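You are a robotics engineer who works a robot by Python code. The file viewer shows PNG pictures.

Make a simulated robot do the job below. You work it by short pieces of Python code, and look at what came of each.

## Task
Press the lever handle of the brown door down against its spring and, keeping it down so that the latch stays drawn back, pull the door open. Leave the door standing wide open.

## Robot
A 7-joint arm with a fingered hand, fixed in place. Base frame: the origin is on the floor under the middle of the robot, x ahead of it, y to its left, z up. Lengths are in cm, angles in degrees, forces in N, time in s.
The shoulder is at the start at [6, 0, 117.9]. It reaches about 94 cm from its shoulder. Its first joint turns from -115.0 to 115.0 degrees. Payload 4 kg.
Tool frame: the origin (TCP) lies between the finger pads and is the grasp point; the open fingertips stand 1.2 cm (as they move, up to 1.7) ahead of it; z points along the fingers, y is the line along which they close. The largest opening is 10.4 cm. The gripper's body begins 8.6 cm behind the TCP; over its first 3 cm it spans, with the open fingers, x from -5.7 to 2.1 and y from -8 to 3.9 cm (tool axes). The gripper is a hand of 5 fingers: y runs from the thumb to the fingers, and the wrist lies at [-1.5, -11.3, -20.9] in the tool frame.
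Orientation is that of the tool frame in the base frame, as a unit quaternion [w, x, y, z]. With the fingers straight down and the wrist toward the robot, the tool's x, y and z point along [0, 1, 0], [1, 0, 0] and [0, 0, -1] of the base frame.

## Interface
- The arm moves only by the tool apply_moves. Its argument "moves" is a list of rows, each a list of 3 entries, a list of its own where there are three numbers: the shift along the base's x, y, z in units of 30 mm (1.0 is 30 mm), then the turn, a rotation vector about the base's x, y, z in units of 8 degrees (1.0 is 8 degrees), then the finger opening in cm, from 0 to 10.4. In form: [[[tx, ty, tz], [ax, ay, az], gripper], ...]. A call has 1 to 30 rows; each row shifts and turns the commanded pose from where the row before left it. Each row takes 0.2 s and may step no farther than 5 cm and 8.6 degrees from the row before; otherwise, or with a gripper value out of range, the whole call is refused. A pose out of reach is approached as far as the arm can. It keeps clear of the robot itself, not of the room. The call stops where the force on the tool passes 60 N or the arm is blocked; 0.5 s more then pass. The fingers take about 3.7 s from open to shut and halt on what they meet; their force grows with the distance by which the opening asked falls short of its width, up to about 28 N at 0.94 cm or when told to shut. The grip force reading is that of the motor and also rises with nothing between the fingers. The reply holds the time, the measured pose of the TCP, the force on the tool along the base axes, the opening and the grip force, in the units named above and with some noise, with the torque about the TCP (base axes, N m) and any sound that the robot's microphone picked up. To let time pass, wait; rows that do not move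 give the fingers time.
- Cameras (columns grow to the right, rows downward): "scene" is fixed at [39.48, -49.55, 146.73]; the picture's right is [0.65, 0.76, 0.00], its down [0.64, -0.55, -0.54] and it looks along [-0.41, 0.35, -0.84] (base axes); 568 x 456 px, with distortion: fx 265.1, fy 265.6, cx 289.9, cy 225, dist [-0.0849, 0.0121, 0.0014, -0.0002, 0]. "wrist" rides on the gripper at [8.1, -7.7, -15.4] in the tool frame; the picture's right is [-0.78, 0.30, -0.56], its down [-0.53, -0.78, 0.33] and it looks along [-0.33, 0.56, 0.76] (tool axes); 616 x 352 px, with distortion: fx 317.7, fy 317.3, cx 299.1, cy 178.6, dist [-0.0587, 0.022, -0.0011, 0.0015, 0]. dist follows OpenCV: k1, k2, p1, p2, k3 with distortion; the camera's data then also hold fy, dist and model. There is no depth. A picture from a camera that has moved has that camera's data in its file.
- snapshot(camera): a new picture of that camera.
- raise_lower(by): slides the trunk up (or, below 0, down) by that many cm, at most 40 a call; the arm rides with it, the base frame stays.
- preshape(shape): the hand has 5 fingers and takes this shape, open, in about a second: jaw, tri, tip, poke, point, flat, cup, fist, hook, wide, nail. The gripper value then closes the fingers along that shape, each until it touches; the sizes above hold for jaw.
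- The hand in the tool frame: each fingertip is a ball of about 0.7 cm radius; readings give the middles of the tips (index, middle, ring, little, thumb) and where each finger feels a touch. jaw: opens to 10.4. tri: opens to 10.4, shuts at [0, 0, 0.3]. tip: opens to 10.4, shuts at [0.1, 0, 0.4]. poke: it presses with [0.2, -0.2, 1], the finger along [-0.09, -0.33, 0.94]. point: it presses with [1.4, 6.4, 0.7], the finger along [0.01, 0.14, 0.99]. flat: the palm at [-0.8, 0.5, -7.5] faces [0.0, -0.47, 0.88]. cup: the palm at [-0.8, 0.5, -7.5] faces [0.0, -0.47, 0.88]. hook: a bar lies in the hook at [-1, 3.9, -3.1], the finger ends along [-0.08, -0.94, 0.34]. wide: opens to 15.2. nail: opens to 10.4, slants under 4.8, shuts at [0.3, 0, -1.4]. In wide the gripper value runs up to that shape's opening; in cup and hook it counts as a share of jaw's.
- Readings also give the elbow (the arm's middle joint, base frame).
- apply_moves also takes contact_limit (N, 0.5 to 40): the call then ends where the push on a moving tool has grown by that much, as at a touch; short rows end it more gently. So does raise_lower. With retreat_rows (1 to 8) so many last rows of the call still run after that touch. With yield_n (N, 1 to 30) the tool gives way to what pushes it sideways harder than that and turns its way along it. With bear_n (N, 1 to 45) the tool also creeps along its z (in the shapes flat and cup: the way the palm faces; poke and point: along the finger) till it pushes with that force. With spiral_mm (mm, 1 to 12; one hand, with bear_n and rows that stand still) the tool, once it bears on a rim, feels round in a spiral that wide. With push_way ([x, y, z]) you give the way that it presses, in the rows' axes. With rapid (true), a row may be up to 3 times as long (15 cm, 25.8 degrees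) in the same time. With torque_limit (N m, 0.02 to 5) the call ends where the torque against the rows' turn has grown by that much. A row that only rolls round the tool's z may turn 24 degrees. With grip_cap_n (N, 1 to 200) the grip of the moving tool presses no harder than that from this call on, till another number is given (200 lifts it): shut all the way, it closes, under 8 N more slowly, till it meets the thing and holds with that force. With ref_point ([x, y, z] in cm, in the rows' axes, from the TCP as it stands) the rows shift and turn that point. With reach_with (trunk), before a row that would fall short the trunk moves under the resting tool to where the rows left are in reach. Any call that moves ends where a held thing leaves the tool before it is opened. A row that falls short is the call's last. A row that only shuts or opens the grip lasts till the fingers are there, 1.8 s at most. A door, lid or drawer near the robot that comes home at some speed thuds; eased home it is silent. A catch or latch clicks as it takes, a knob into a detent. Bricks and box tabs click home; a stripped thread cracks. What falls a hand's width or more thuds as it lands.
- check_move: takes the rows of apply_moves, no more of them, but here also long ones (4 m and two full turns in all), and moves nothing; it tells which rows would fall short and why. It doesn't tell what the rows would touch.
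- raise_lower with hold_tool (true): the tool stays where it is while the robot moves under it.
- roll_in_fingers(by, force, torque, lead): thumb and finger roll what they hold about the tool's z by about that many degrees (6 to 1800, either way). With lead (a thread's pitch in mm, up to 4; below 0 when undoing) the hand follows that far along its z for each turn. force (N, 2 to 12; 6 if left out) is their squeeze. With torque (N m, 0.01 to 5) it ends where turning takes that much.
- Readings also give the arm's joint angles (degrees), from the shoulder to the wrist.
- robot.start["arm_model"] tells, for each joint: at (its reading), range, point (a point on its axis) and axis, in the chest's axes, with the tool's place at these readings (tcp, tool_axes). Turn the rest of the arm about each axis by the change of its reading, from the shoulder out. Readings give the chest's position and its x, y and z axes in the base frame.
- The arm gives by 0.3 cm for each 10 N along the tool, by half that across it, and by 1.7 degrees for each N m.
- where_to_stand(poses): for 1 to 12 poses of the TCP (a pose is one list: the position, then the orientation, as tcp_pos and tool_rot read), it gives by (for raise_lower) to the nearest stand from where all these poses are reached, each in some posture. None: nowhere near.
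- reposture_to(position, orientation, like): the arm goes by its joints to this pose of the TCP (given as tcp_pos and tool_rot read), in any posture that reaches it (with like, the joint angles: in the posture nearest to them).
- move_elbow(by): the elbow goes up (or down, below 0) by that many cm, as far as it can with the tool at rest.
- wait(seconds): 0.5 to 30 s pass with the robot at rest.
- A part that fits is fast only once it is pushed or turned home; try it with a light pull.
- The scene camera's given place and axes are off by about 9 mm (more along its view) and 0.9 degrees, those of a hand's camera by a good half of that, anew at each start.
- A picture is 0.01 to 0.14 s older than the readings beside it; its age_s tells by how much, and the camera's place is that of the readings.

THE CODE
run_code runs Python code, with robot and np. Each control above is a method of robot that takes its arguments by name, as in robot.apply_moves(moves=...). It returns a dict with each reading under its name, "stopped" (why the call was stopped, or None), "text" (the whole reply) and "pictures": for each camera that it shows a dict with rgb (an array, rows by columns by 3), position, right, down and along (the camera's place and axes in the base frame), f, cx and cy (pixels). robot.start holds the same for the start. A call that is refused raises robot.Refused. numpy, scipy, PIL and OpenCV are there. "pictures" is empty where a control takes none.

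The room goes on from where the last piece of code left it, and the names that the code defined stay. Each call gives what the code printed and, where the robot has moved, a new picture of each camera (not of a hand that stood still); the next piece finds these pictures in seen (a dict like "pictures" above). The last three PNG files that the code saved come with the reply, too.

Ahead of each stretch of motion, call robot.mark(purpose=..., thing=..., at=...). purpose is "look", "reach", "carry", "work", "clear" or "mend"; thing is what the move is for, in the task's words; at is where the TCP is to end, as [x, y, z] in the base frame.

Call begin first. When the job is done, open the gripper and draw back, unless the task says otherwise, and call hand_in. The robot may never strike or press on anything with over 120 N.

Request:
begin()

```text
The code runs in /workdir/runs/start0.
clock: 0.0
tcp_pos: [-6.57, -52.97, 114.13]
tool_rot: [-0.001, 0.707, 0.707, 0.0]
wrist_force: [0.1, -0.1, 0.5]
moment: [0.01, 0.02, 0.01]
width: 10.37
finger_force: 0.0
shape: jaw
fingertips: [[0.64, 5.84, 0.32], [-1.08, 5.87, 0.42], [-2.77, 5.94, -0.07], [-4.37, 5.69, -1.9], [-0.09, -5.93, 0.17]]
joint angles: [93.3, 52.1, -45.2, 56.2, -116.8, -106.6, 52.8]
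elbow: [4.25, -27.98, 139.45]
trunk travel left (down, up): [-75.9, 23.1]
chest position: [-0.03, -0.16, 117.83]
chest axes: [[1.0, 0.0, 0.0005], [0.0, 1.0, 0.0014], [-0.0005, -0.0014, 1.0]]
at 0 s; pictures: scene, wrist
```

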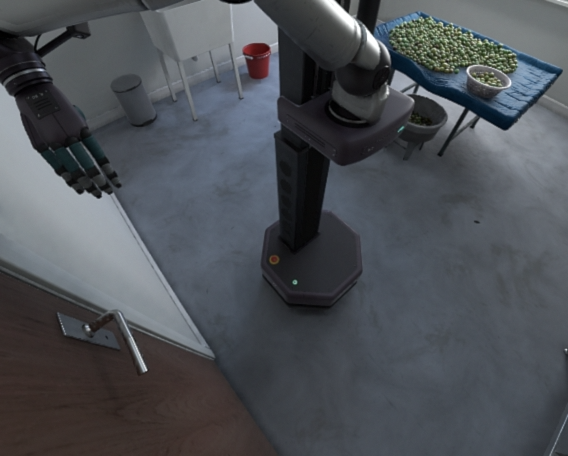

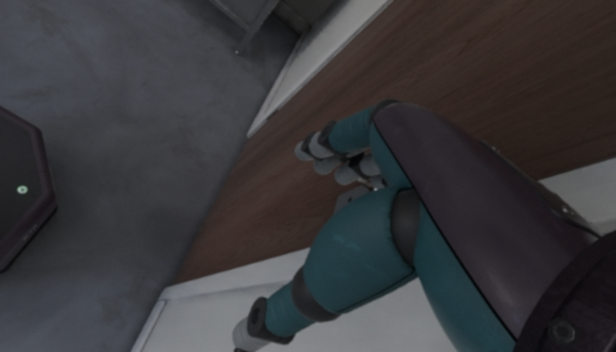

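```python
import numpy as np, cv2, json
from PIL import Image
s=robot.start
for k,v in s.items():
    if k!='pictures': print(k,':',v)
for c,p in s['pictures'].items():
    print(c,{k:v for k,v in p.items() if k!='rgb'})
    im=Image.fromarray(p['rgb']); im.resize((im.width*2,im.height*2),Image.LANCZOS).save(f'{c}0.png')
im=Image.fromarray(s['pictures']['scene']['rgb']).crop((30,270,230,420)); im.resize((1200,900),Image.LANCZOS).save('crop.png')
```

```text
stopped : None
text : clock: 0.0
tcp_pos: [-6.57, -52.97, 114.13]
tool_rot: [-0.001, 0.707, 0.707, 0.0]
wrist_force: [0.1, -0.1, 0.5]
moment: [0.01, 0.02, 0.01]
width: 10.37
finger_force: 0.0
shape: jaw
fingertips: [[0.64, 5.84, 0.32], [-1.08, 5.87, 0.42], [-2.77, 5.94, -0.07], [-4.37, 5.69, -1.9], [-0.09, -5.93, 0.17]]
joint angles: [93.3, 52.1, -45.2, 56.2, -116.8, -106.6, 52.8]
elbow: [4.25, -27.98, 139.45]
trunk travel left (down, up): [-75.9, 23.1]
chest position: [-0.03, -0.16, 117.83]
chest axes: [[1.0, 0.0, 0.0005], [0.0, 1.0, 0.0014], [-0.0005, -0.0014, 1.0]]
clock : 0.0
tcp_pos : [-6.57, -52.97, 114.13]
tool_rot : [-0.001, 0.707, 0.707, 0.0]
wrist_force : [0.1, -0.1, 0.5]
moment : [0.01, 0.02, 0.01]
width : 10.37
finger_force : 0.0
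shape : jaw
fingertips : [[0.64, 5.84, 0.32], [-1.08, 5.87, 0.42], [-2.77, 5.94, -0.07], [-4.37, 5.69, -1.9], [-0.09, -5.93, 0.17]]
joint angles : [93.3, 52.1, -45.2, 56.2, -116.8, -106.6, 52.8]
elbow : [4.25, -27.98, 139.45]
trunk travel left (down, up) : [-75.9, 23.1]
chest position : [-0.03, -0.16, 117.83]
chest axes : [[1.0, 0.0, 0.0005], [0.0, 1.0, 0.0014], [-0.0005, -0.0014, 1.0]]
arm_model : {'at': [93.29, 52.11, -45.25, 56.2, -116.76, -106.63, 52.79], 'range': [[-112.0, 112.0], [-18.0, 155.0], [-147.0, 147.0], [2.0, 152.0], [-164.0, 164.0], [-115.0, 115.0], [-172.0, 172.0]], 'point': [[6.05, 0.15, -9.99], [6.06, 0.16, 0.01], [5.59, -8.1, 6.47], [4.48, -27.38, 21.54], [-2.63, -35.93, 20.22], [-17.74, -54.1, 17.39], [-13.53, -54.11, 11.8]], 'axis': [[-0.0005, -0.0014, -1.0], [0.9983, -0.0575, -0.0004], [-0.045, -0.787, 0.6153], [0.6775, -0.4767, -0.5601], [-0.6351, -0.7633, -0.1186], [-0.6363, 0.604, -0.4799], [0.6014, -0.0013, -0.799]], 'slides': [False, False, False, False, False, False, False], 'tcp': [-6.41, -52.63, -3.54], 'tool_axes': [[0.0001, 1.0, -0.0016], [1.0, -0.0001, -0.0006], [-0.0006, -0.0016, -1.0]]}
scene {'position': array([ 39.48, -49.55, 146.73]), 'right': array([0.6548, 0.7558, 0.    ]), 'down': array([ 0.6377, -0.5524, -0.5368]), 'along': array([-0.4058,  0.3515, -0.8437]), 'f': 265.1, 'cx': 289.9, 'cy': 225.0, 'fy': 265.6, 'dist': array([-0.0849,  0.0121,  0.0014, -0.0002,  0.    ]), 'model': 'radial', 'age_s': 0.118}
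wrist {'position': array([-14.21, -44.85, 129.77]), 'right': array([ 0.294 , -0.7775,  0.5559]), 'down': array([-0.7773, -0.533 , -0.3343]), 'along': array([ 0.5562, -0.3338, -0.7611]), 'f': 317.7, 'cx': 299.1, 'cy': 178.6, 'fy': 317.3, 'dist': array([-0.0587,  0.022 , -0.0011,  0.0015,  0.    ]), 'model': 'radial', 'age_s': 0.033}
at 0 s; pictures: scene0.png, wrist0.png, crop.png
```

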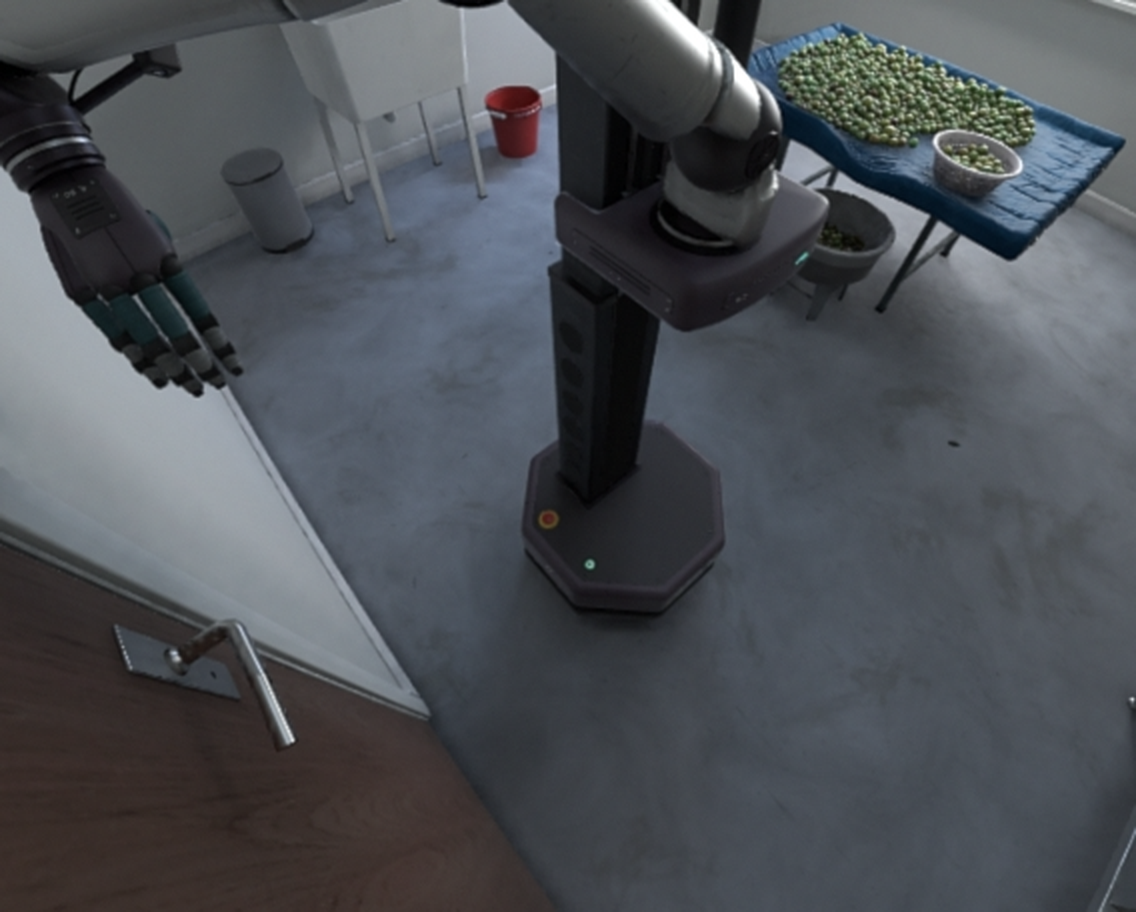

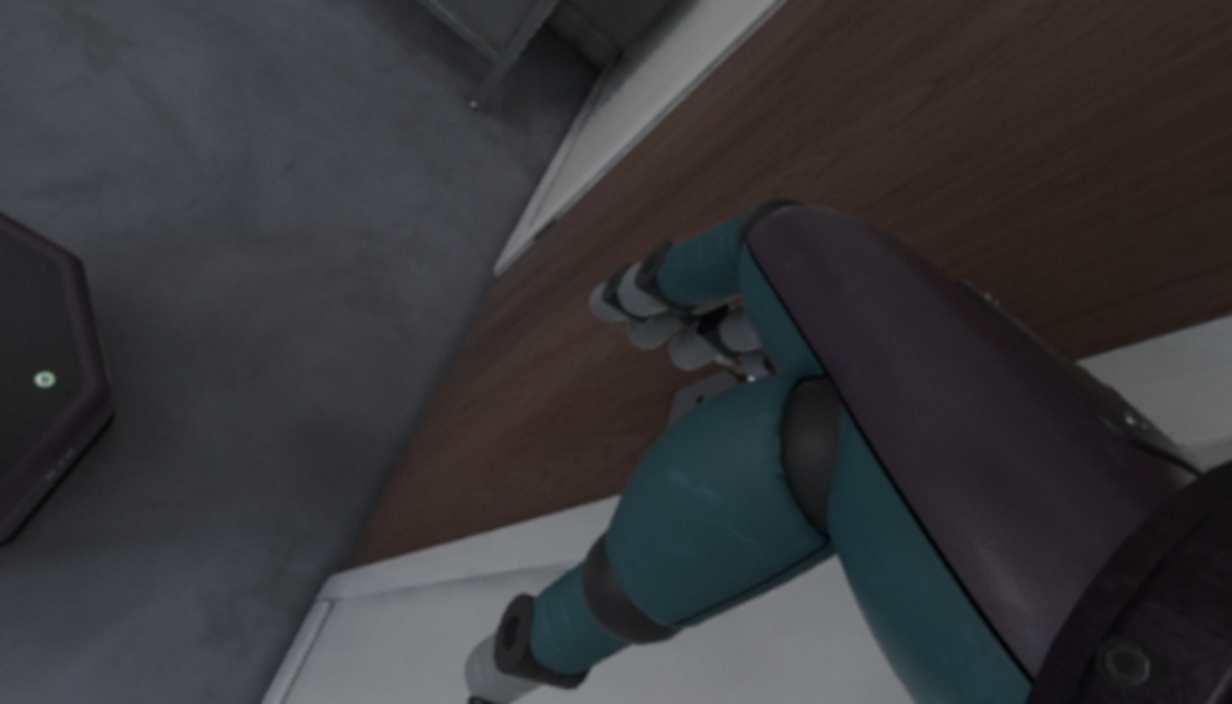

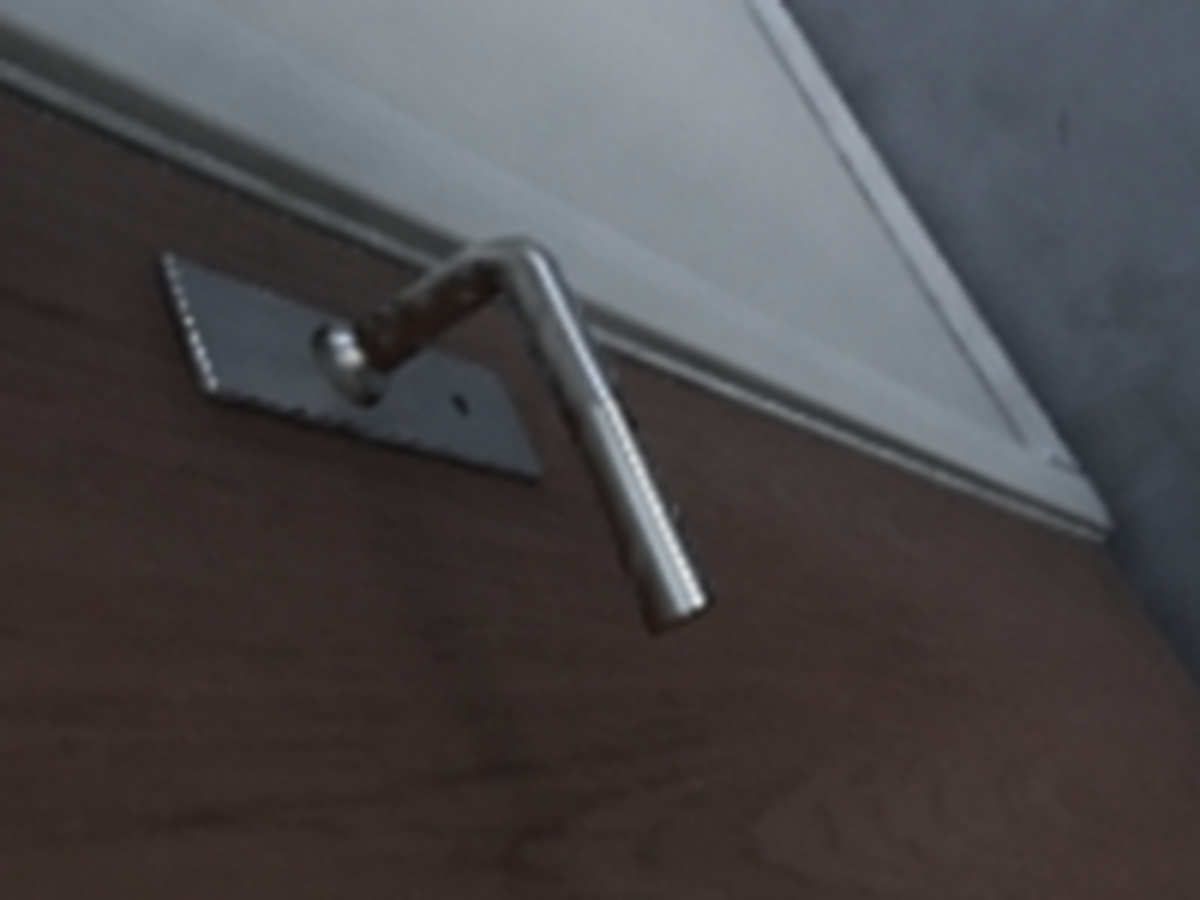

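```python
from scipy.spatial.transform import Rotation as Rot
np.set_printoptions(precision=2,suppress=True)
def K(p): return np.array([[p['f'],0,p['cx']],[0,p.get('fy',p['f']),p['cy']],[0,0,1.]])
def ray(p,u,v):
    n=cv2.undistortPointsIter(np.array([[[u,v]]],float),K(p),np.array(p['dist'],float),None,None,(3,100,1e-9))[0,0]
    d=n[0]*np.array(p['right'])+n[1]*np.array(p['down'])+np.array(p['along'])
    return np.array(p['position'],float),d/np.linalg.norm(d)
def hit(p,u,v,n=(0,0,1),c=0):
    o,d=ray(p,u,v); n=np.array(n,float); return o+d*(c-o@n)/(d@n)
def proj(p,X):
    X=np.atleast_2d(np.array(X,float))-p['position']
    C=np.stack([X@p['right'],X@p['down'],X@p['along']],1)
    return cv2.projectPoints(C,np.zeros(3),np.zeros(3),K(p),np.array(p['dist'],float))[0][:,0]
def crop(p,box,sc,name,gain=1.0):
    a=np.clip(p['rgb'].astype(float)*gain,0,255).astype(np.uint8)
    im=Image.fromarray(a).crop(box); im=im.resize((im.width*sc,im.height*sc),Image.BICUBIC); im.save(name)
S0=s['pictures']['scene'];W0=s['pictures']['wrist']
print('scene floor')
for uv in [(214.5,358),(213.5,361),(245,408),(277,455),(112,190),(160,272),(207,347)]:
    print(uv,hit(S0,*uv))
print('wrist floor')
for uv in [(248,137),(176,283),(165,288),(210,212),(131,351),(299,36),(237,52)]:
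    print(uv,hit(W0,*uv))
# average several snapshots for less grain
def avg(cam,n=8):
    ps=[robot.snapshot(camera=cam)['pictures'][cam] for i in range(n)]
    p=dict(ps[-1]); p['rgb']=np.mean([q['rgb'].astype(float) for q in ps],0).astype(np.uint8); return p
S0=avg('scene');W0=avg('wrist')
crop(W0,(190,0,430,180),5,'a.png',1.8)
crop(W0,(120,150,420,352),4,'b.png',1.8)
crop(S0,(40,290,170,390),9,'c.png',1.6)
```

```text
scene floor
(214.5, 358) [  4.18 -69.63   0.  ]
(213.5, 361) [  5.04 -70.8    0.  ]
(245, 408) [ 31.86 -70.82   0.  ]
(277, 455) [ 55.67 -71.06   0.  ]
(112, 190) [-141.93  -68.72    0.  ]
(160, 272) [-57.05 -69.37   0.  ]
(207, 347) [ -2.77 -69.73   0.  ]
wrist floor
(248, 137) [ 84.05 -67.1    0.  ]
(176, 283) [  7.2  -69.29   0.  ]
(165, 288) [  3.95 -66.51   0.  ]
(210, 212) [ 38.97 -68.09   0.  ]
(131, 351) [-18.43 -66.38   0.  ]
(299, 36) [179.2  -64.31   0.  ]
(237, 52) [128.77 -38.7    0.  ]
at 0 s; pictures: a.png, b.png, c.png
```

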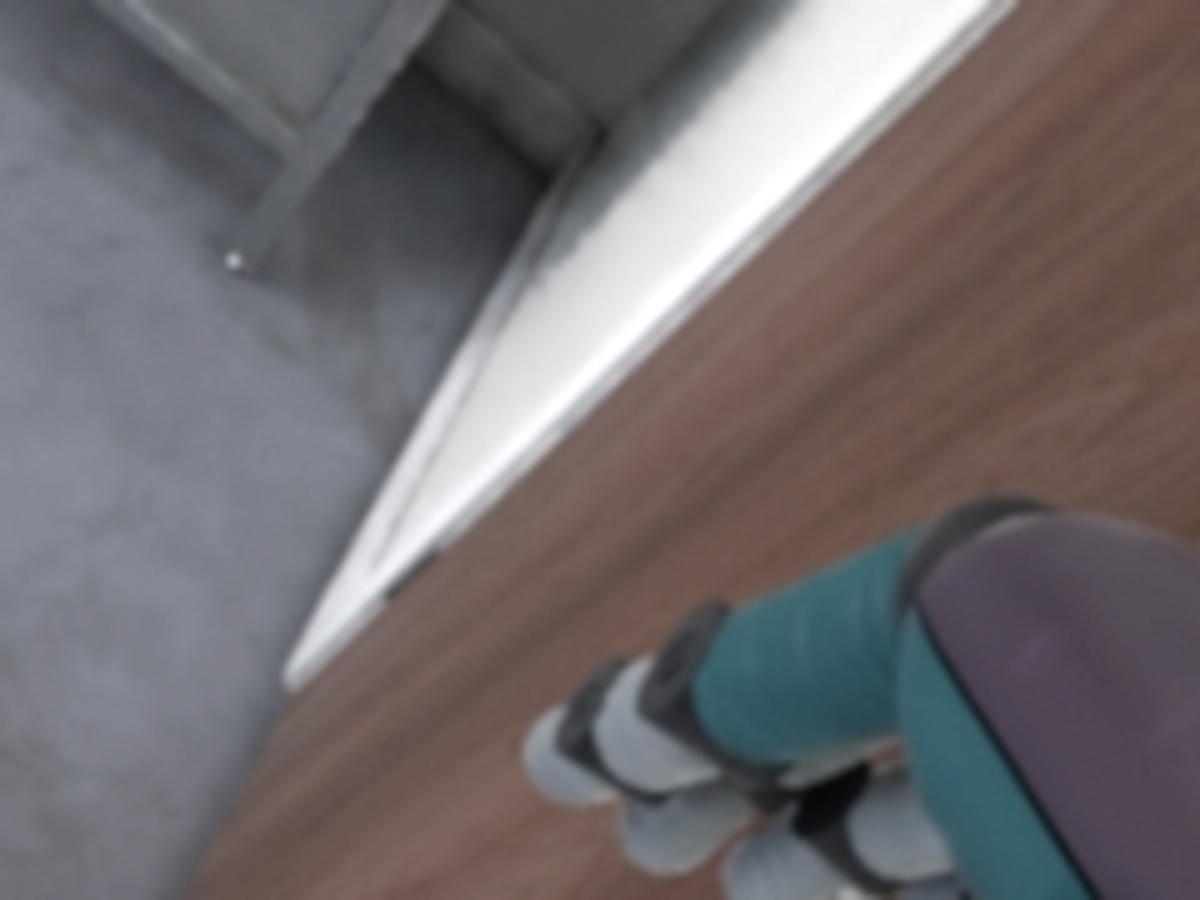

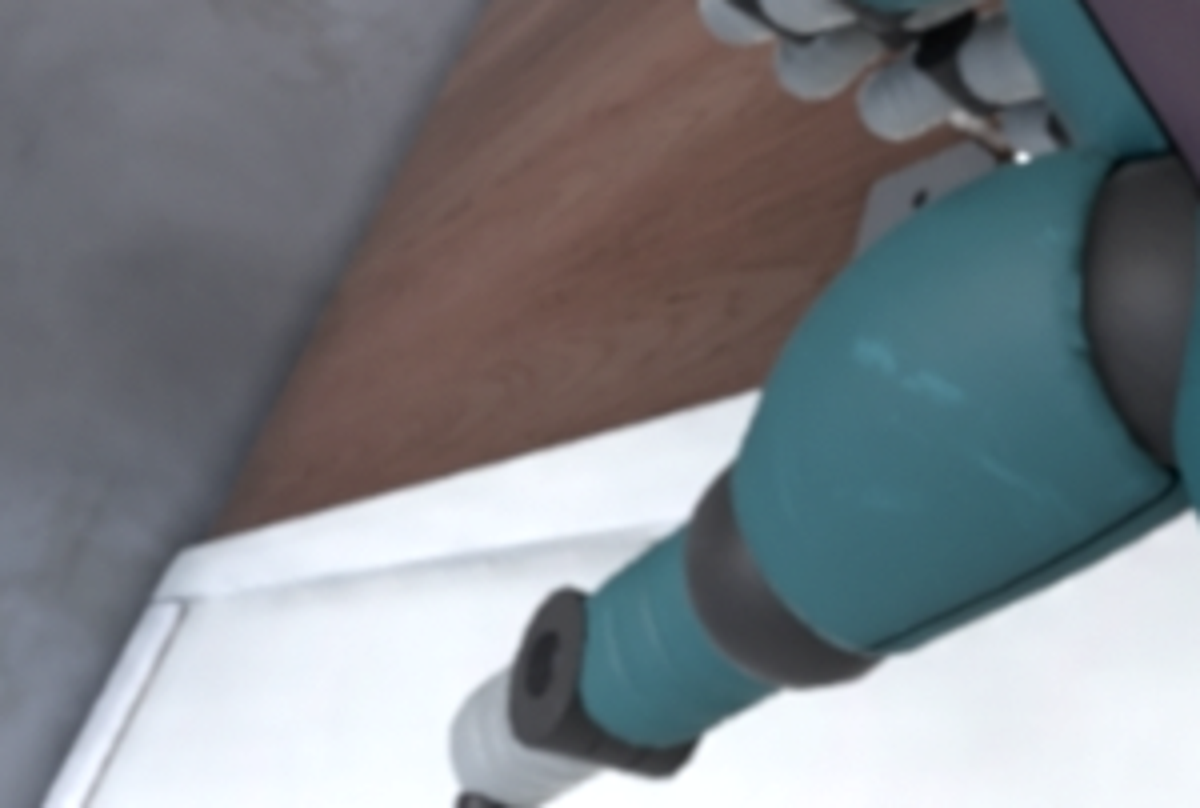

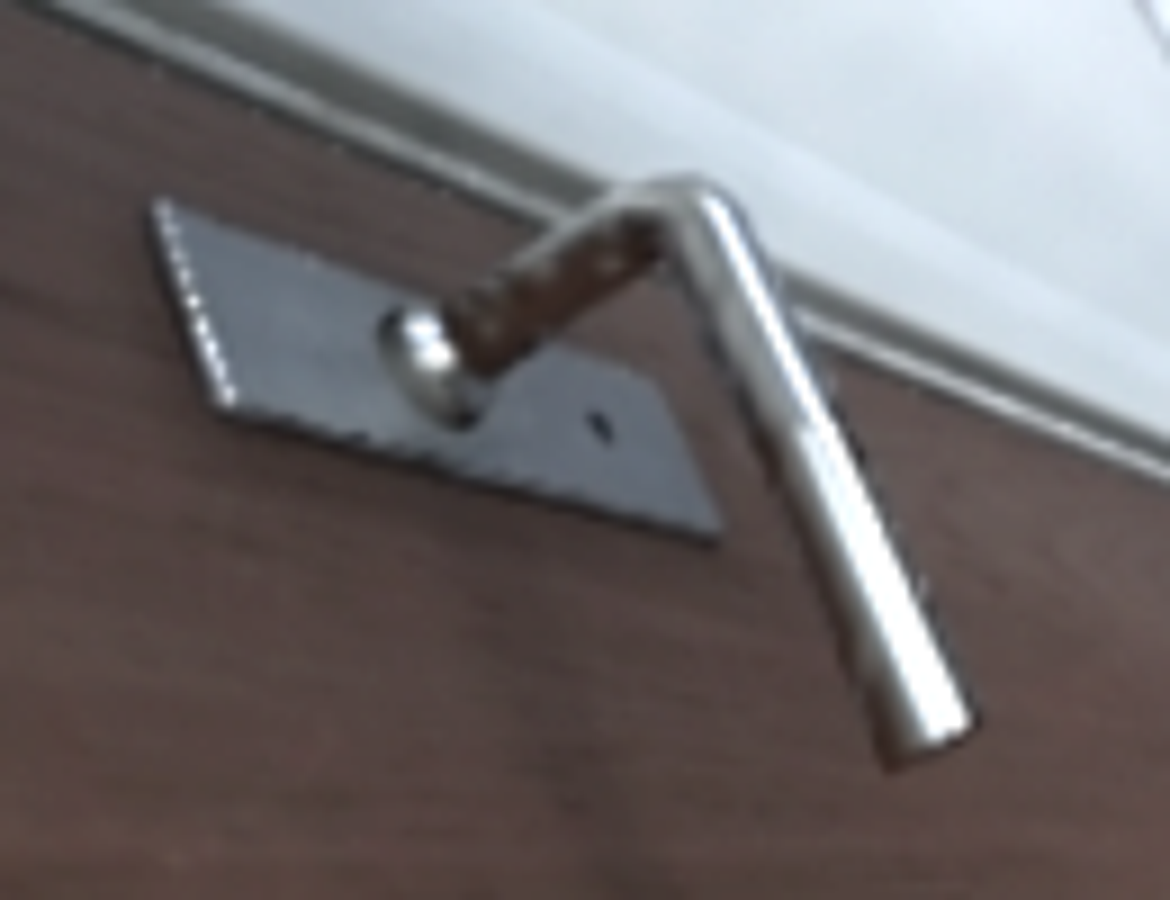

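```python
def tri(obs):
    A=np.zeros((3,3));b=np.zeros(3);rs=[]
    for p,u,v in obs:
        o,d=ray(p,u,v);M=np.eye(3)-np.outer(d,d);A+=M;b+=M@o;rs.append((M,o))
    X=np.linalg.solve(A,b);return X,[round(float(np.linalg.norm(M@(X-o))),2) for M,o in rs]
cs=lambda u,v:(40+u/9-.5,290+v/9-.5)
cw=lambda u,v:(120+u/4-.5,150+v/4-.5)
print('keyhole',tri([(S0,*cs(598,427)),(W0,*cw(920,198))]))
print('corner',tri([(S0,*cs(722,538)),(W0,*cw(873,181))]))
for Y in (-68,-69,-70):
    print(Y)
    for n,uv in dict(tl=(160,200),tr=(228,405),br=(722,535),bl=(650,378),rose=(430,368),key=(598,427)).items():
        print('  ',n,hit(S0,*cs(*uv),(0,1,0),Y))
    z=hit(S0,*cs(425,370),(0,1,0),Y)[2]
    for n,uv in dict(elbow=(690,215),tip=(925,742)).items():
        print('  ',n,hit(S0,*cs(*uv),(0,0,1),z))
def Rq(q): return Rot.from_quat([q[1],q[2],q[3],q[0]])
def qR(R):
    q=R.as_quat(); return [float(q[3]),float(q[0]),float(q[1]),float(q[2])]
tips=np.array(s['tcp_pos'])+Rq(s['tool_rot']).apply(s['fingertips'])
def draw(p,pts,box,sc,name,gain=1.4):
    a=np.clip(p['rgb'].astype(float)*gain,0,255).astype(np.uint8)
    im=Image.fromarray(a).crop(box); im=np.array(im.resize((im.width*sc,im.height*sc),Image.BICUBIC))
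    for u,v in proj(p,pts):
        cv2.circle(im,(int((u+.5-box[0])*sc),int((v+.5-box[1])*sc)),4,(255,0,0),-1)
    Image.fromarray(im).save(name)
draw(S0,tips,(20,110,150,220),8,'a.png',1.8)
draw(W0,tips,(0,0,616,352),2,'b.png',1.8)
draw(S0,[[0,0,0],[0,0,10],[0,0,20],[6,0,117.9],[6,0,107.9],[6,0,103]],(240,40,440,320),4,'c.png',2)
```

```text
keyhole (array([ 12.14, -69.23,  96.89]), [0.92, 0.92])
corner (array([ 14.16, -69.27,  93.49]), [0.99, 0.99])
-68
   tl [ 12.93 -68.   112.55]
   tr [ 16.71 -68.   112.65]
   br [ 16.56 -68.    99.37]
   bl [ 12.86 -68.    99.3 ]
   rose [ 14.58 -68.   106.98]
   key [ 14.69 -68.   102.22]
   elbow [ 15.15 -63.34 107.15]
   tip [ 25.14 -63.69 107.15]
-69
   tl [ 11.49 -69.   110.7 ]
   tr [ 15.47 -69.   110.81]
   br [ 15.32 -69.    96.8 ]
   bl [ 11.41 -69.    96.73]
   rose [ 13.23 -69.   104.82]
   key [ 13.35 -69.    99.8 ]
   elbow [ 13.83 -64.08 105.01]
   tip [ 24.36 -64.45 105.01]
-70
   tl [ 10.05 -70.   108.85]
   tr [ 14.24 -70.   108.96]
   br [ 14.08 -70.    94.23]
   bl [  9.97 -70.    94.16]
   rose [ 11.88 -70.   102.67]
   key [ 12.01 -70.    97.39]
   elbow [ 12.51 -64.83 102.86]
   tip [ 23.59 -65.22 102.86]
at 0 s; pictures: a.png, b.png, c.png
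```

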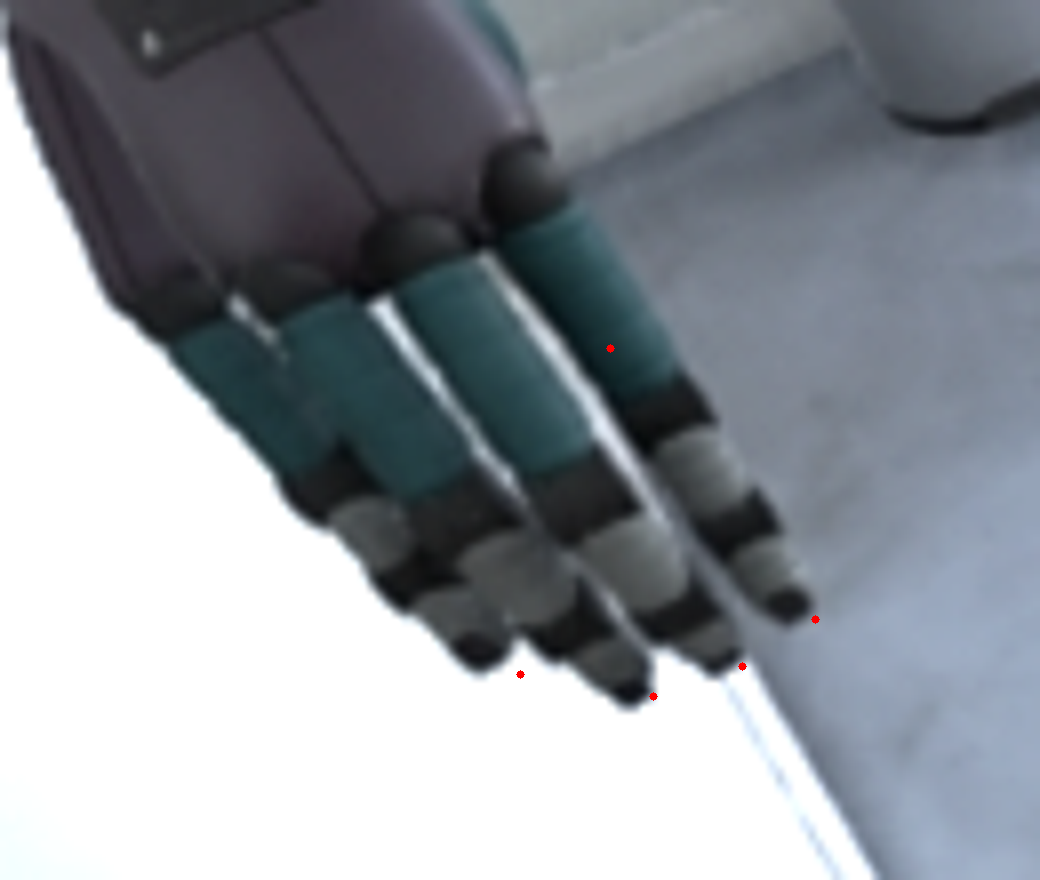

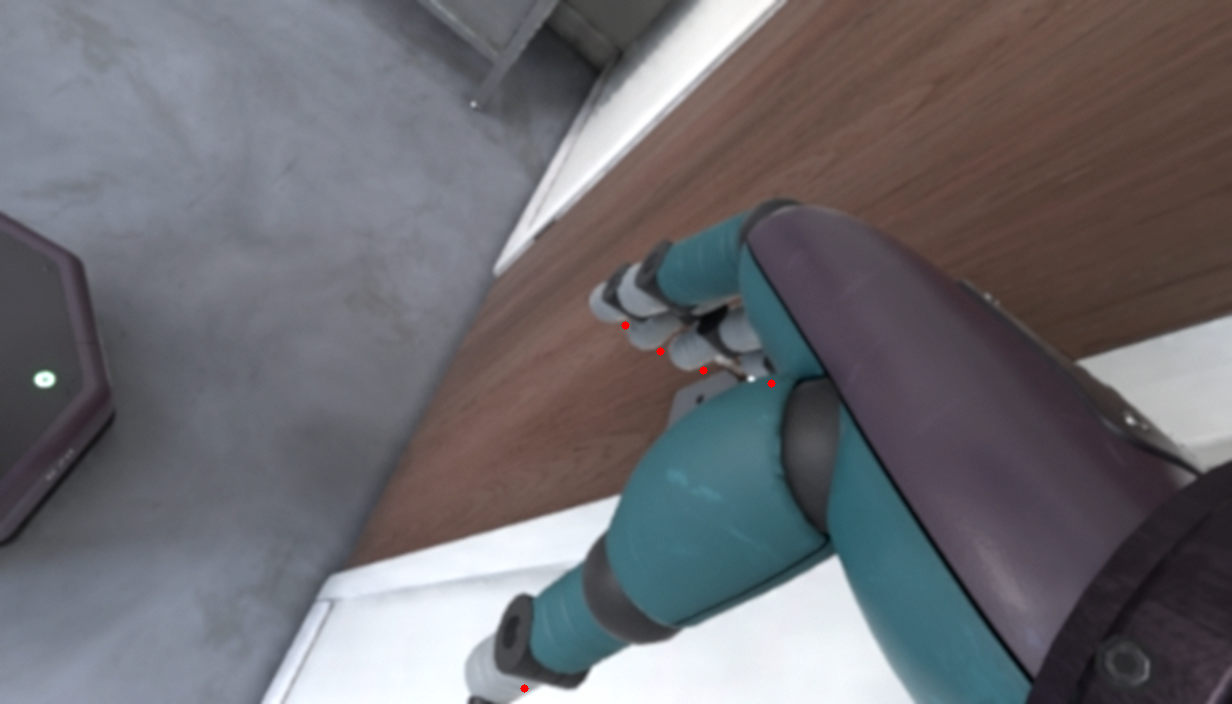

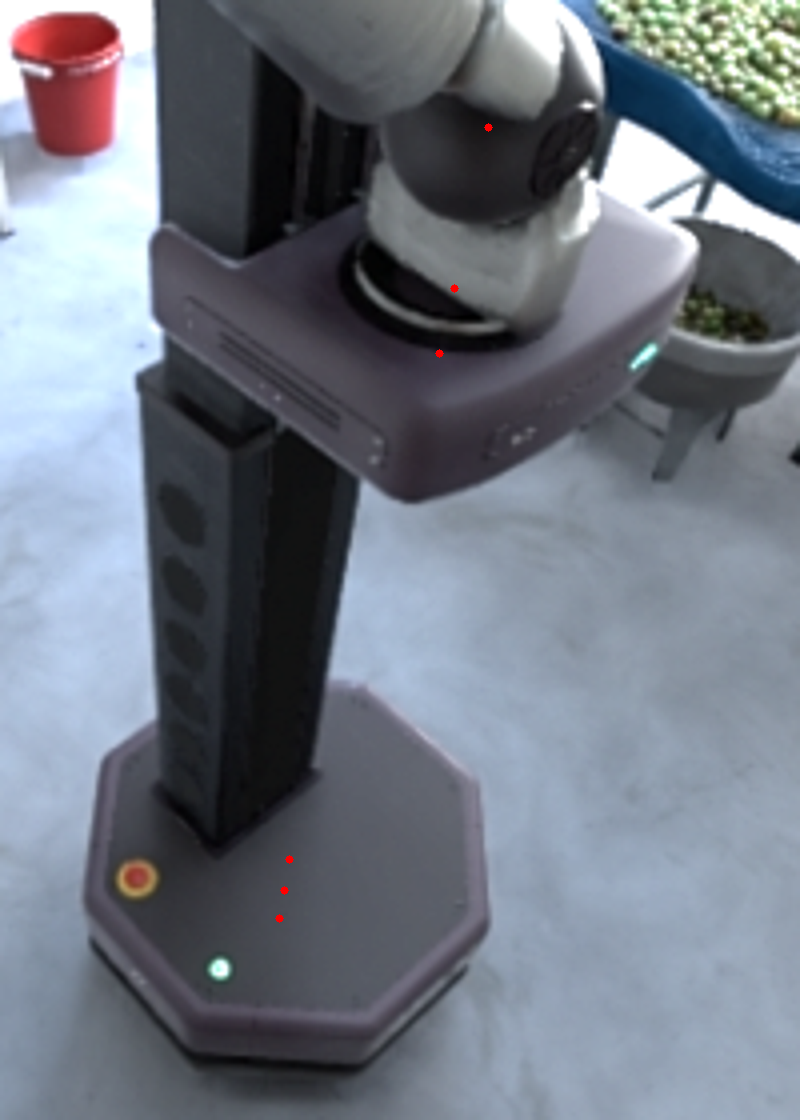

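```python
crop(W0,(280,85,420,215),8,'a.png',1.8)
crop(W0,(0,90,120,290),5,'b.png',2.2)
crop(S0,(170,310,300,456),7,'c.png',2.0)
am=s['arm_model']
AT=np.array(am['at']);PT=np.array(am['point']);AX=np.array(am['axis']);AX/=np.linalg.norm(AX,axis=1)[:,None];RG=np.array(am['range'])
T0=np.array(am['tcp']);R0=Rot.from_matrix(np.array(am['tool_axes']).T)
print(np.linalg.norm(PT[3]-PT[1]),np.linalg.norm(PT[5]-PT[3]),R0.inv().apply(PT[5]-T0),R0.inv().apply(AX[6]))
def Rgrasp(t,phi=0):
    R=Rot.from_matrix(np.array([[1,0,0],[0,0,1],[0,-1,0]],float).T)
    return Rot.from_euler('z',phi,degrees=True)*Rot.from_euler('x',t,degrees=True)*R
print(Rgrasp(20).as_matrix().T)
BAR=np.array([-1,3.9,-3.1])
Rg=Rgrasp(25,10);Pg=np.array([19.5,-64.5,103])-Rg.apply(BAR)
def row(P0,Ra,P1,Rb,g): return [list(map(float,(np.array(P1)-P0)/3)),list(map(float,(Rb*Ra.inv()).as_rotvec(degrees=True)/8)),float(g)]
r=robot.check_move(moves=[row(s['tcp_pos'],Rq(s['tool_rot']),Pg,Rg,10.4)])
print(r)
```

```text
34.99269780968595 34.998704261729465 [ -1.5  -11.34 -20.92] [0.  0.6 0.8]
[[ 1.    0.    0.  ]
 [ 0.   -0.34  0.94]
 [ 0.   -0.94 -0.34]]
{'stopped': None, 'text': 'every row is in reach\nfingertips at the last pose, as now bent (base frame): [[21.9, -67.9, 103.4], [20.2, -68.3, 103.4], [18.5, -68.3, 103.6], [16.7, -66.7, 104.2], [20.4, -63.1, 92.8]]', 'every row is in reach': '', 'fingertips at the last pose, as now bent (base frame)': [[21.9, -67.9, 103.4], [20.2, -68.3, 103.4], [18.5, -68.3, 103.6], [16.7, -66.7, 104.2], [20.4, -63.1, 92.8]], 'pictures': {}}
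at 0 s; pictures: scene, wrist, a.png, b.png, c.png
```

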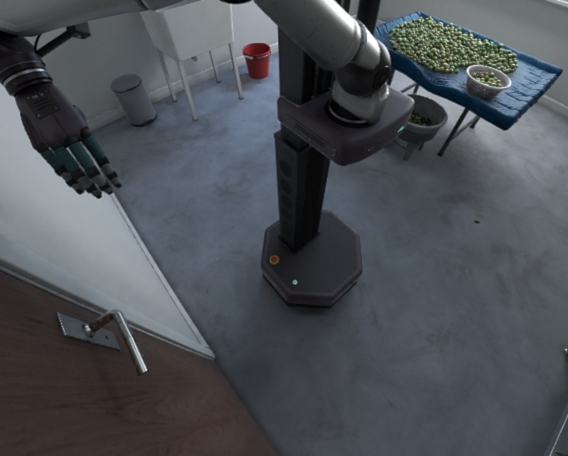

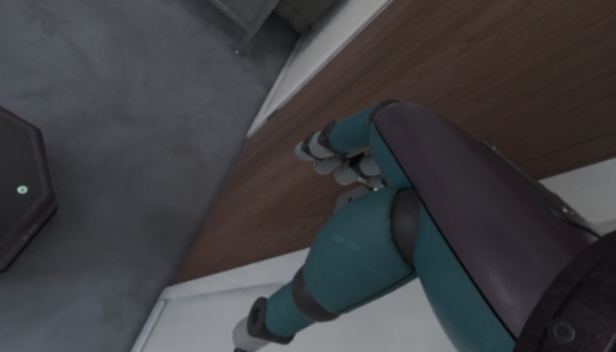

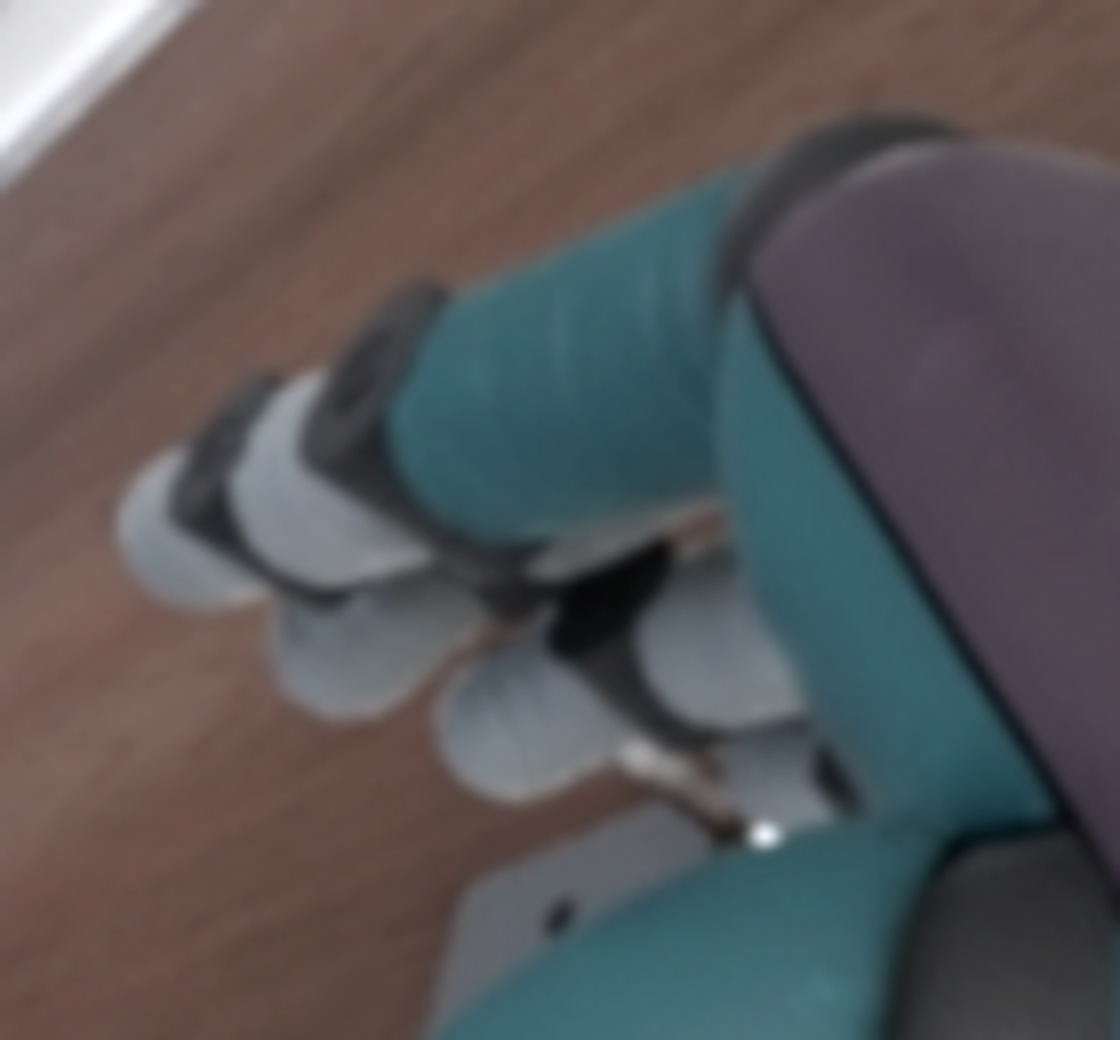

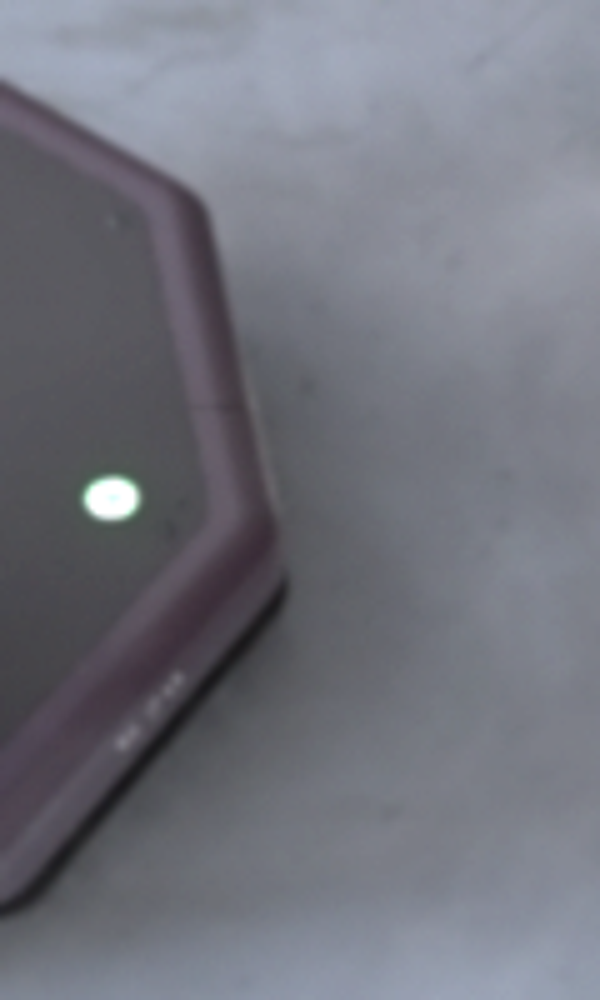

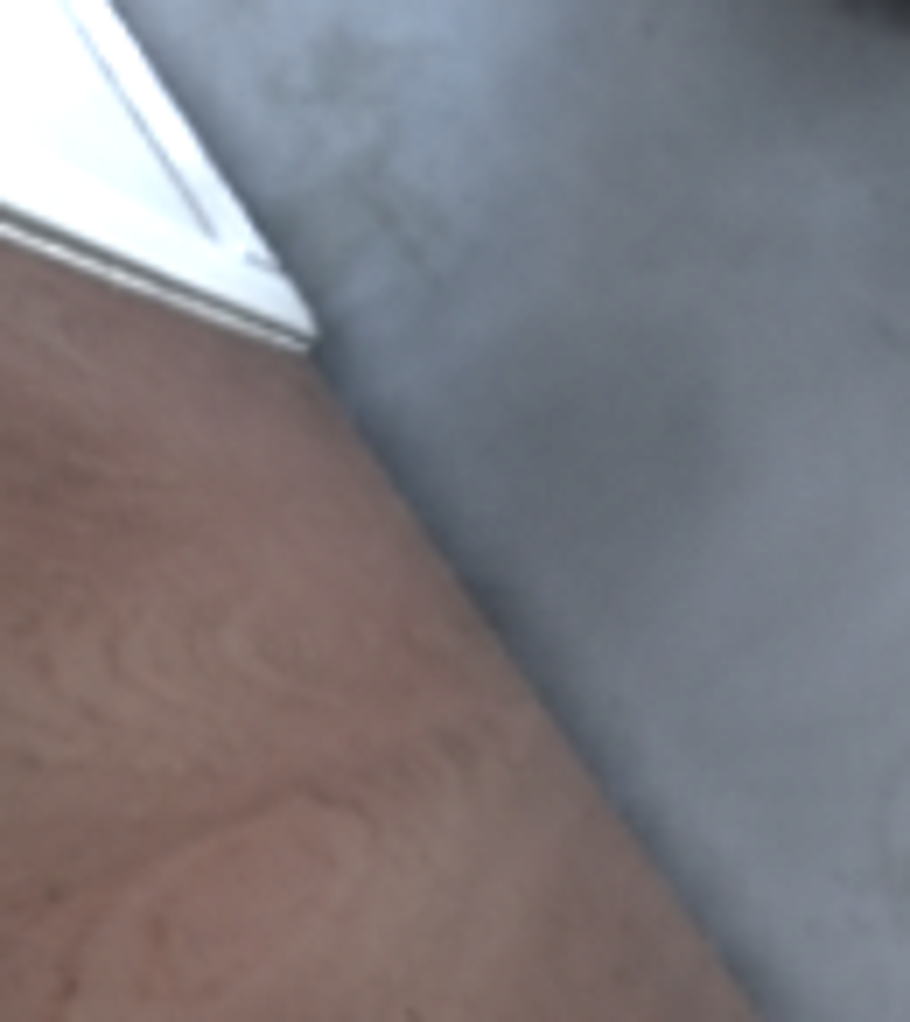

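```python
from scipy.optimize import least_squares
def cc(x0,y0,sc): return lambda u,v:np.array([x0+u/sc-.5,y0+v/sc-.5])
def adj(p,d,Rt=None):
    q=dict(p); dp=np.array(d[:3]); dr=np.array(d[3:])
    if Rt is not None: dp=Rt.apply(dp); dr=Rt.apply(dr)
    R=Rot.from_rotvec(dr,degrees=True)
    q['position']=p['position']+dp
    for k in('right','down','along'): q[k]=R.apply(p[k])
    return q
Rt0=Rq(s['tool_rot'])
wa=cc(280,85,8);wb=cc(120,150,4);wc=cc(190,0,5);sa=cc(20,110,8);sb=cc(240,40,4);sc_=cc(170,310,7);sd=cc(40,290,9);wd=cc(0,90,5)
def linres(p,A,D,uv):
    o,d=ray(p,*uv); n=np.cross(np.array(A)-o,D); n/=np.linalg.norm(n); return float(n@d*p['f'])
names=dict(ds=np.zeros(6),dw=np.zeros(6),Y=[-69.5],yaw=[0.],led=[7,-15,18.],sp=[12.5,103.],pl=[2.,6,8.5,5.3],fr=[4.,1.5],lev=[5.2,11.],hg=[84.])
keys=list(names);x0=np.concatenate([np.array(names[k],float) for k in keys])
def unpack(x):
    o={};i=0
    for k in keys: n=len(names[k]);o[k]=x[i:i+n];i+=n
    return o
def doorfn(P):
    Rz=Rot.from_euler('z',P['yaw'][0],degrees=True)
    return (lambda x,n,z:np.array([12.5,P['Y'][0],0])+Rz.apply([x-12.5,n,z])),Rz.apply([1,0,0])
def res0(x):
    P=unpack(x);S=adj(S0,P['ds']);W=adj(W0,P['dw'],Rt0);r=[]
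    D,ex=doorfn(P);ez=np.array([0,0,1.])
    def pt(p,X,uv,sg): r.extend((proj(p,X)[0]-uv)/sg)
    r.extend(P['ds'][:3]/.6);r.extend(P['ds'][3:]/.55);r.extend(P['dw'][:3]/.35);r.extend(P['dw'][3:]/.32)
    for X,uv in zip(tips,[(198,528),(350,642),(513,724)]): pt(W,X,wa(*uv),2)
    pt(W,tips[4],wb(515,742),3)
    for X,uv in zip(tips,[(778,590),(712,640),(618,675),(475,637)]): pt(S,X,sa(*uv),1.3)
    pt(S,[6.03,0,117.85],sb(490,120),2)
    pt(S,P['led'],sb(220,969),.5);pt(W,P['led'],wd(112,498),.5)
    pt(S,[0,0,P['led'][2]-.5],sb(289,845),2.5)
    sx,sz=P['sp'];w,up,dn,kh=P['pl']
    pt(S,D(sx,.3,sz-kh),sd(598,427),.5);pt(W,D(sx,.3,sz-kh),wa(560,917),.5)
    pt(S,D(sx+w,.3,sz-dn),sd(724,533),.5);pt(W,D(sx+w,.3,sz-dn),wa(466,880),.7)
    pt(S,D(sx-w,.3,sz-dn),sd(652,378),.7);pt(S,D(sx-w,.3,sz+up),sd(163,198),.5);pt(S,D(sx+w,.3,sz+up),sd(230,405),.5)
    pt(S,D(sx,.6,sz),sd(432,367),.7)
    pt(S,D(sx,P['lev'][0],sz),sd(688,215),.8);pt(S,D(sx+P['lev'][1],P['lev'][0],sz),sd(928,742),.8)
    F=D(P['fr'][0],P['fr'][1],0)
    pt(S,F,sc_(320,333),.8);pt(W,F,wb(180,550),.8)
    for uv in [wb(760,388),wb(480,467),(540,179.5),(615,156.5)]: r.append(linres(W,F,ez,uv)/.6)
    for uv in [sc_(0,200),sd(250,0),sd(1170,425)]: r.append(linres(S,F,ez,uv)/.6)
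    r.append((P['fr'][1]-1.5)/1)
    for uv in [sc_(312,365),sc_(470,595),sc_(762,1018)]: r.append(linres(S,D(0,0,.8),ex,uv)/.7)
    for uv in [wb(218,530),wb(355,260),wb(490,3),wc(285,705)]: r.append(linres(W,D(0,0,.8),ex,uv)/.7)
    H=D(P['hg'][0],P['fr'][1],0)
    pt(W,H,wc(285,682),.8)
    r.append(linres(W,D(P['hg'][0]-1,0,0),ez,wc(1020,0))/1.5)
    r.append(P['yaw'][0]/3)
    return np.array(r)
f=least_squares(res0,x0);P=unpack(f.x);sg=unpack(np.sqrt(np.diag(np.linalg.inv(f.jac.T@f.jac))))
for k in keys: print(k,P[k],'+-',sg[k])
print(f.fun)
S=adj(S0,P['ds']);W=adj(W0,P['dw'],Rt0);D,ex=doorfn(P)
print('hinge frame corner',D(P['hg'][0],P['fr'][1],0))
for uv in [(388,595),(438,548)]: print(hit(W,*wc(*uv),(1,0,0),P['hg'][0]-1))
for uv in [(410,420),(695,245),(160,270)]: print('chest',hit(S,*sb(*uv),(0,0,1),107))
```

```text
ds [ 0.07  0.52 -0.71 -0.01 -0.2   0.35] +- [0.35 0.26 0.22 0.12 0.19 0.29]
dw [-0.73 -0.2   0.37 -0.29 -0.66  0.25] +- [0.12 0.13 0.15 0.11 0.1  0.25]
Y [-70.1] +- [0.15]
yaw [0.03] +- [0.3]
led [  7.49 -18.31  25.63] +- [0.26 0.3  0.91]
sp [ 12.27 101.77] +- [0.16 0.21]
pl [2.06 6.02 8.76 5.43] +- [0.05 0.17 0.19 0.19]
fr [4.85 1.17] +- [0.16 0.1 ]
lev [ 5.3  11.57] +- [0.12 0.16]
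hg [84.74] +- [0.63]
[ 0.11  0.86 -1.18 -0.02 -0.37  0.64 -2.1  -0.57  1.04 -0.9  -2.05  0.8
 -0.29  0.45 -0.8   0.3   0.1   0.04  0.53 -0.25  0.18  0.42 -0.67  0.1
 -0.35 -0.4   0.3   0.98 -0.01 -0.46  0.25 -0.07  0.06  0.14  0.1  -0.67
 -0.15  0.44  0.05  0.15  0.13  0.94  0.47  0.29 -0.11  0.18 -0.46  0.53
  0.36 -0.38  1.64 -0.36 -2.12 -1.31  0.81 -0.41 -0.56  0.1   1.93 -0.32
 -0.36 -0.32  0.66 -0.26 -1.02 -0.79  0.6  -0.33  0.33 -0.49 -0.71  1.69
  0.55  0.24 -0.62  0.02 -0.02 -0.12  0.01]
hinge frame corner [ 84.74 -68.89   0.  ]
[ 83.74 -69.6   20.89]
[ 83.74 -69.68  29.66]
chest [ 12.43 -10.72 107.  ]
chest [ 12.56  16.77 107.  ]
chest [ -7.16 -12.36 107.  ]
at 0 s; pictures: none, as the robot has not moved
```

```python
def rz(a): a=np.radians(a);c,s_=np.cos(a),np.sin(a);return np.array([[c,-s_,0],[s_,c,0],[0,0,1]])
def ry(a): a=np.radians(a);c,s_=np.cos(a),np.sin(a);return np.array([[c,0,s_],[0,1,0],[-s_,0,c]])
def chain(q):
    A=rz(-q[0])@ry(q[1]);B=A@rz(q[2])@ry(q[3]);C=B@rz(q[4])@ry(q[5])@rz(q[6]);return A,B,C
A,B,C=chain(AT);print(A[:,2],AX[2],B[:,2],AX[4],C[:,2],AX[6])
RT=C.T@R0.as_matrix();WT=np.array([-1.5,-11.34,-20.92])
wrap=lambda a:(a+180)%360-180
def ik(Pp,R,psi,h=117.85,sg6=-1):
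    # psi: swivel, 0 = elbow up, + = elbow to the left
    Sh=np.array([6,0,h]);Wp=Pp+R.apply(WT);d=Wp-Sh;L=np.linalg.norm(d)
    if L>69.9: return None
    u=d/L;up=np.array([0,0,1.])-u*u[2];up/=np.linalg.norm(up);lf=np.cross(up,u)
    E=Sh+d/2+np.sqrt(35**2-L*L/4)*(np.cos(np.radians(psi))*up+np.sin(np.radians(psi))*lf)
    a=(E-Sh)/35;b=(Wp-E)/35
    q1=-np.degrees(np.arctan2(a[1],a[0]));q2=np.degrees(np.arccos(a[2]))
    A=rz(-q1)@ry(q2);bl=A.T@b;q3=np.degrees(np.arctan2(bl[1],bl[0]));q4=np.degrees(np.arccos(bl[2]))
    B=A@rz(q3)@ry(q4);M=B.T@R.as_matrix()@RT.T
    q5=np.degrees(np.arctan2(M[1,2],M[0,2]));q6=np.degrees(np.arccos(np.clip(M[2,2],-1,1)));q7=np.degrees(np.arctan2(M[2,1],-M[2,0]))
    if sg6<0: q5=wrap(q5+180);q6=-q6;q7=wrap(q7+180)
    return np.array([q1,q2,q3,q4,q5,q6,q7]),Sh,E,Wp
for psi in (30,35,40): print(ik(np.array(s['tcp_pos']),Rt0,psi))
HG=np.array([83.7,-69.6,0]);YD=-70.1;SP=np.array([12.3,-64.8,101.8])
def Rd(th): return Rot.from_euler('z',-th,degrees=True)
def Rl(al): return Rot.from_euler('y',al,degrees=True)
def pose(P0,R_,al,th):
    P1=SP+Rl(al).apply(P0-SP);return HG+Rd(th).apply(P1-HG),Rd(th)*Rl(al)*R_
def doordist(X,th):
    L=HG+Rd(th).inv().apply(X-HG)
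    dx=np.maximum(np.maximum(5.5-L[...,0],L[...,0]-84),0);dy=np.maximum(np.maximum(YD-4.2-L[...,1],L[...,1]-YD),0)
    return np.hypot(dx,dy)
tt=np.linspace(0,1,12)[:,None]
def clear(Sh,E,Wp,th): return doordist(np.vstack([Sh+(E-Sh)*tt,E+(Wp-E)*tt]),th).min()
for t in (10,25,40,60,80):
  for phi in (0,12):
    R_=Rgrasp(t,phi);P0=np.array([19.5,-64.8,101.8])-R_.apply(BAR);out=[]
    for h in (105,117.85,135):
      for al in (0,35):
        best=None
        for th in range(36,80,2):
            ok=[]
            for psi in range(-30,150,10):
                k=ik(*pose(P0,R_,al,th),psi,h)
                if k is None: break
                if abs(k[0][5])<112 and k[0][3]>15 and clear(*k[1:],th)>8: ok.append(psi)
            if ok: best=(th,ok[0],ok[-1])
        out.append(best)
    print(t,phi,out)
```

```text
[-0.05 -0.79  0.61] [-0.05 -0.79  0.62] [-0.63 -0.76 -0.12] [-0.64 -0.76 -0.12] [ 0.6 -0.  -0.8] [ 0.6 -0.  -0.8]
(array([  96.14,   50.7 ,  -38.37,   55.53, -121.47, -104.42,   54.47]), array([  6.  ,   0.  , 117.85]), array([  3.1 , -26.93, 140.02]), array([-17.88, -54.5 , 135.06]))
(array([  93.91,   52.23,  -44.19,   55.53, -117.37, -106.45,   53.28]), array([  6.  ,   0.  , 117.85]), array([  4.11, -27.6 , 139.29]), array([-17.88, -54.5 , 135.06]))
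(array([  91.92,   53.94,  -49.8 ,   55.53, -113.25, -108.56,   52.24]), array([  6.  ,   0.  , 117.85]), array([  5.05, -28.28, 138.45]), array([-17.88, -54.5 , 135.06]))
10 0 [(52, 80, 140), (56, 70, 140), (48, 70, 130), (54, 70, 120), (42, 70, 110), (48, 70, 100)]
10 12 [(56, 80, 140), (60, 70, 130), (52, 60, 140), (58, 70, 110), (46, 60, 120), (52, 40, 120)]
25 0 [(52, 80, 120), (54, 70, 110), (50, 60, 110), (52, 50, 110), (46, 50, 100), (48, 40, 100)]
25 12 [(56, 70, 120), (58, 70, 100), (54, 60, 110), (56, 40, 110), (50, 50, 100), (52, 20, 110)]
40 0 [(52, 60, 100), (52, 60, 90), (52, 50, 90), (52, 60, 70), (50, 40, 80), (48, 10, 100)]
40 12 [(56, 50, 110), (56, 60, 80), (56, 50, 90), (56, 40, 80), (52, 10, 120), (54, 40, 60)]
60 0 [(54, 50, 70), (50, 40, 70), (56, 30, 60), (52, 40, 50), (54, 20, 100), (50, 10, 80)]
60 12 [(58, 50, 70), (54, 30, 70), (58, 20, 100), (56, 20, 60), (58, 30, 90), (54, 20, 90)]
80 0 [(58, 40, 40), (48, 10, 70), (60, 50, 70), (54, 30, 30), (60, 80, 90), (54, 60, 60)]
80 12 [(60, 40, 80), (54, 30, 30), (62, 50, 90), (56, 30, 60), (60, 40, 130), (56, 50, 90)]
at 0 s; pictures: none, as the robot has not moved
```

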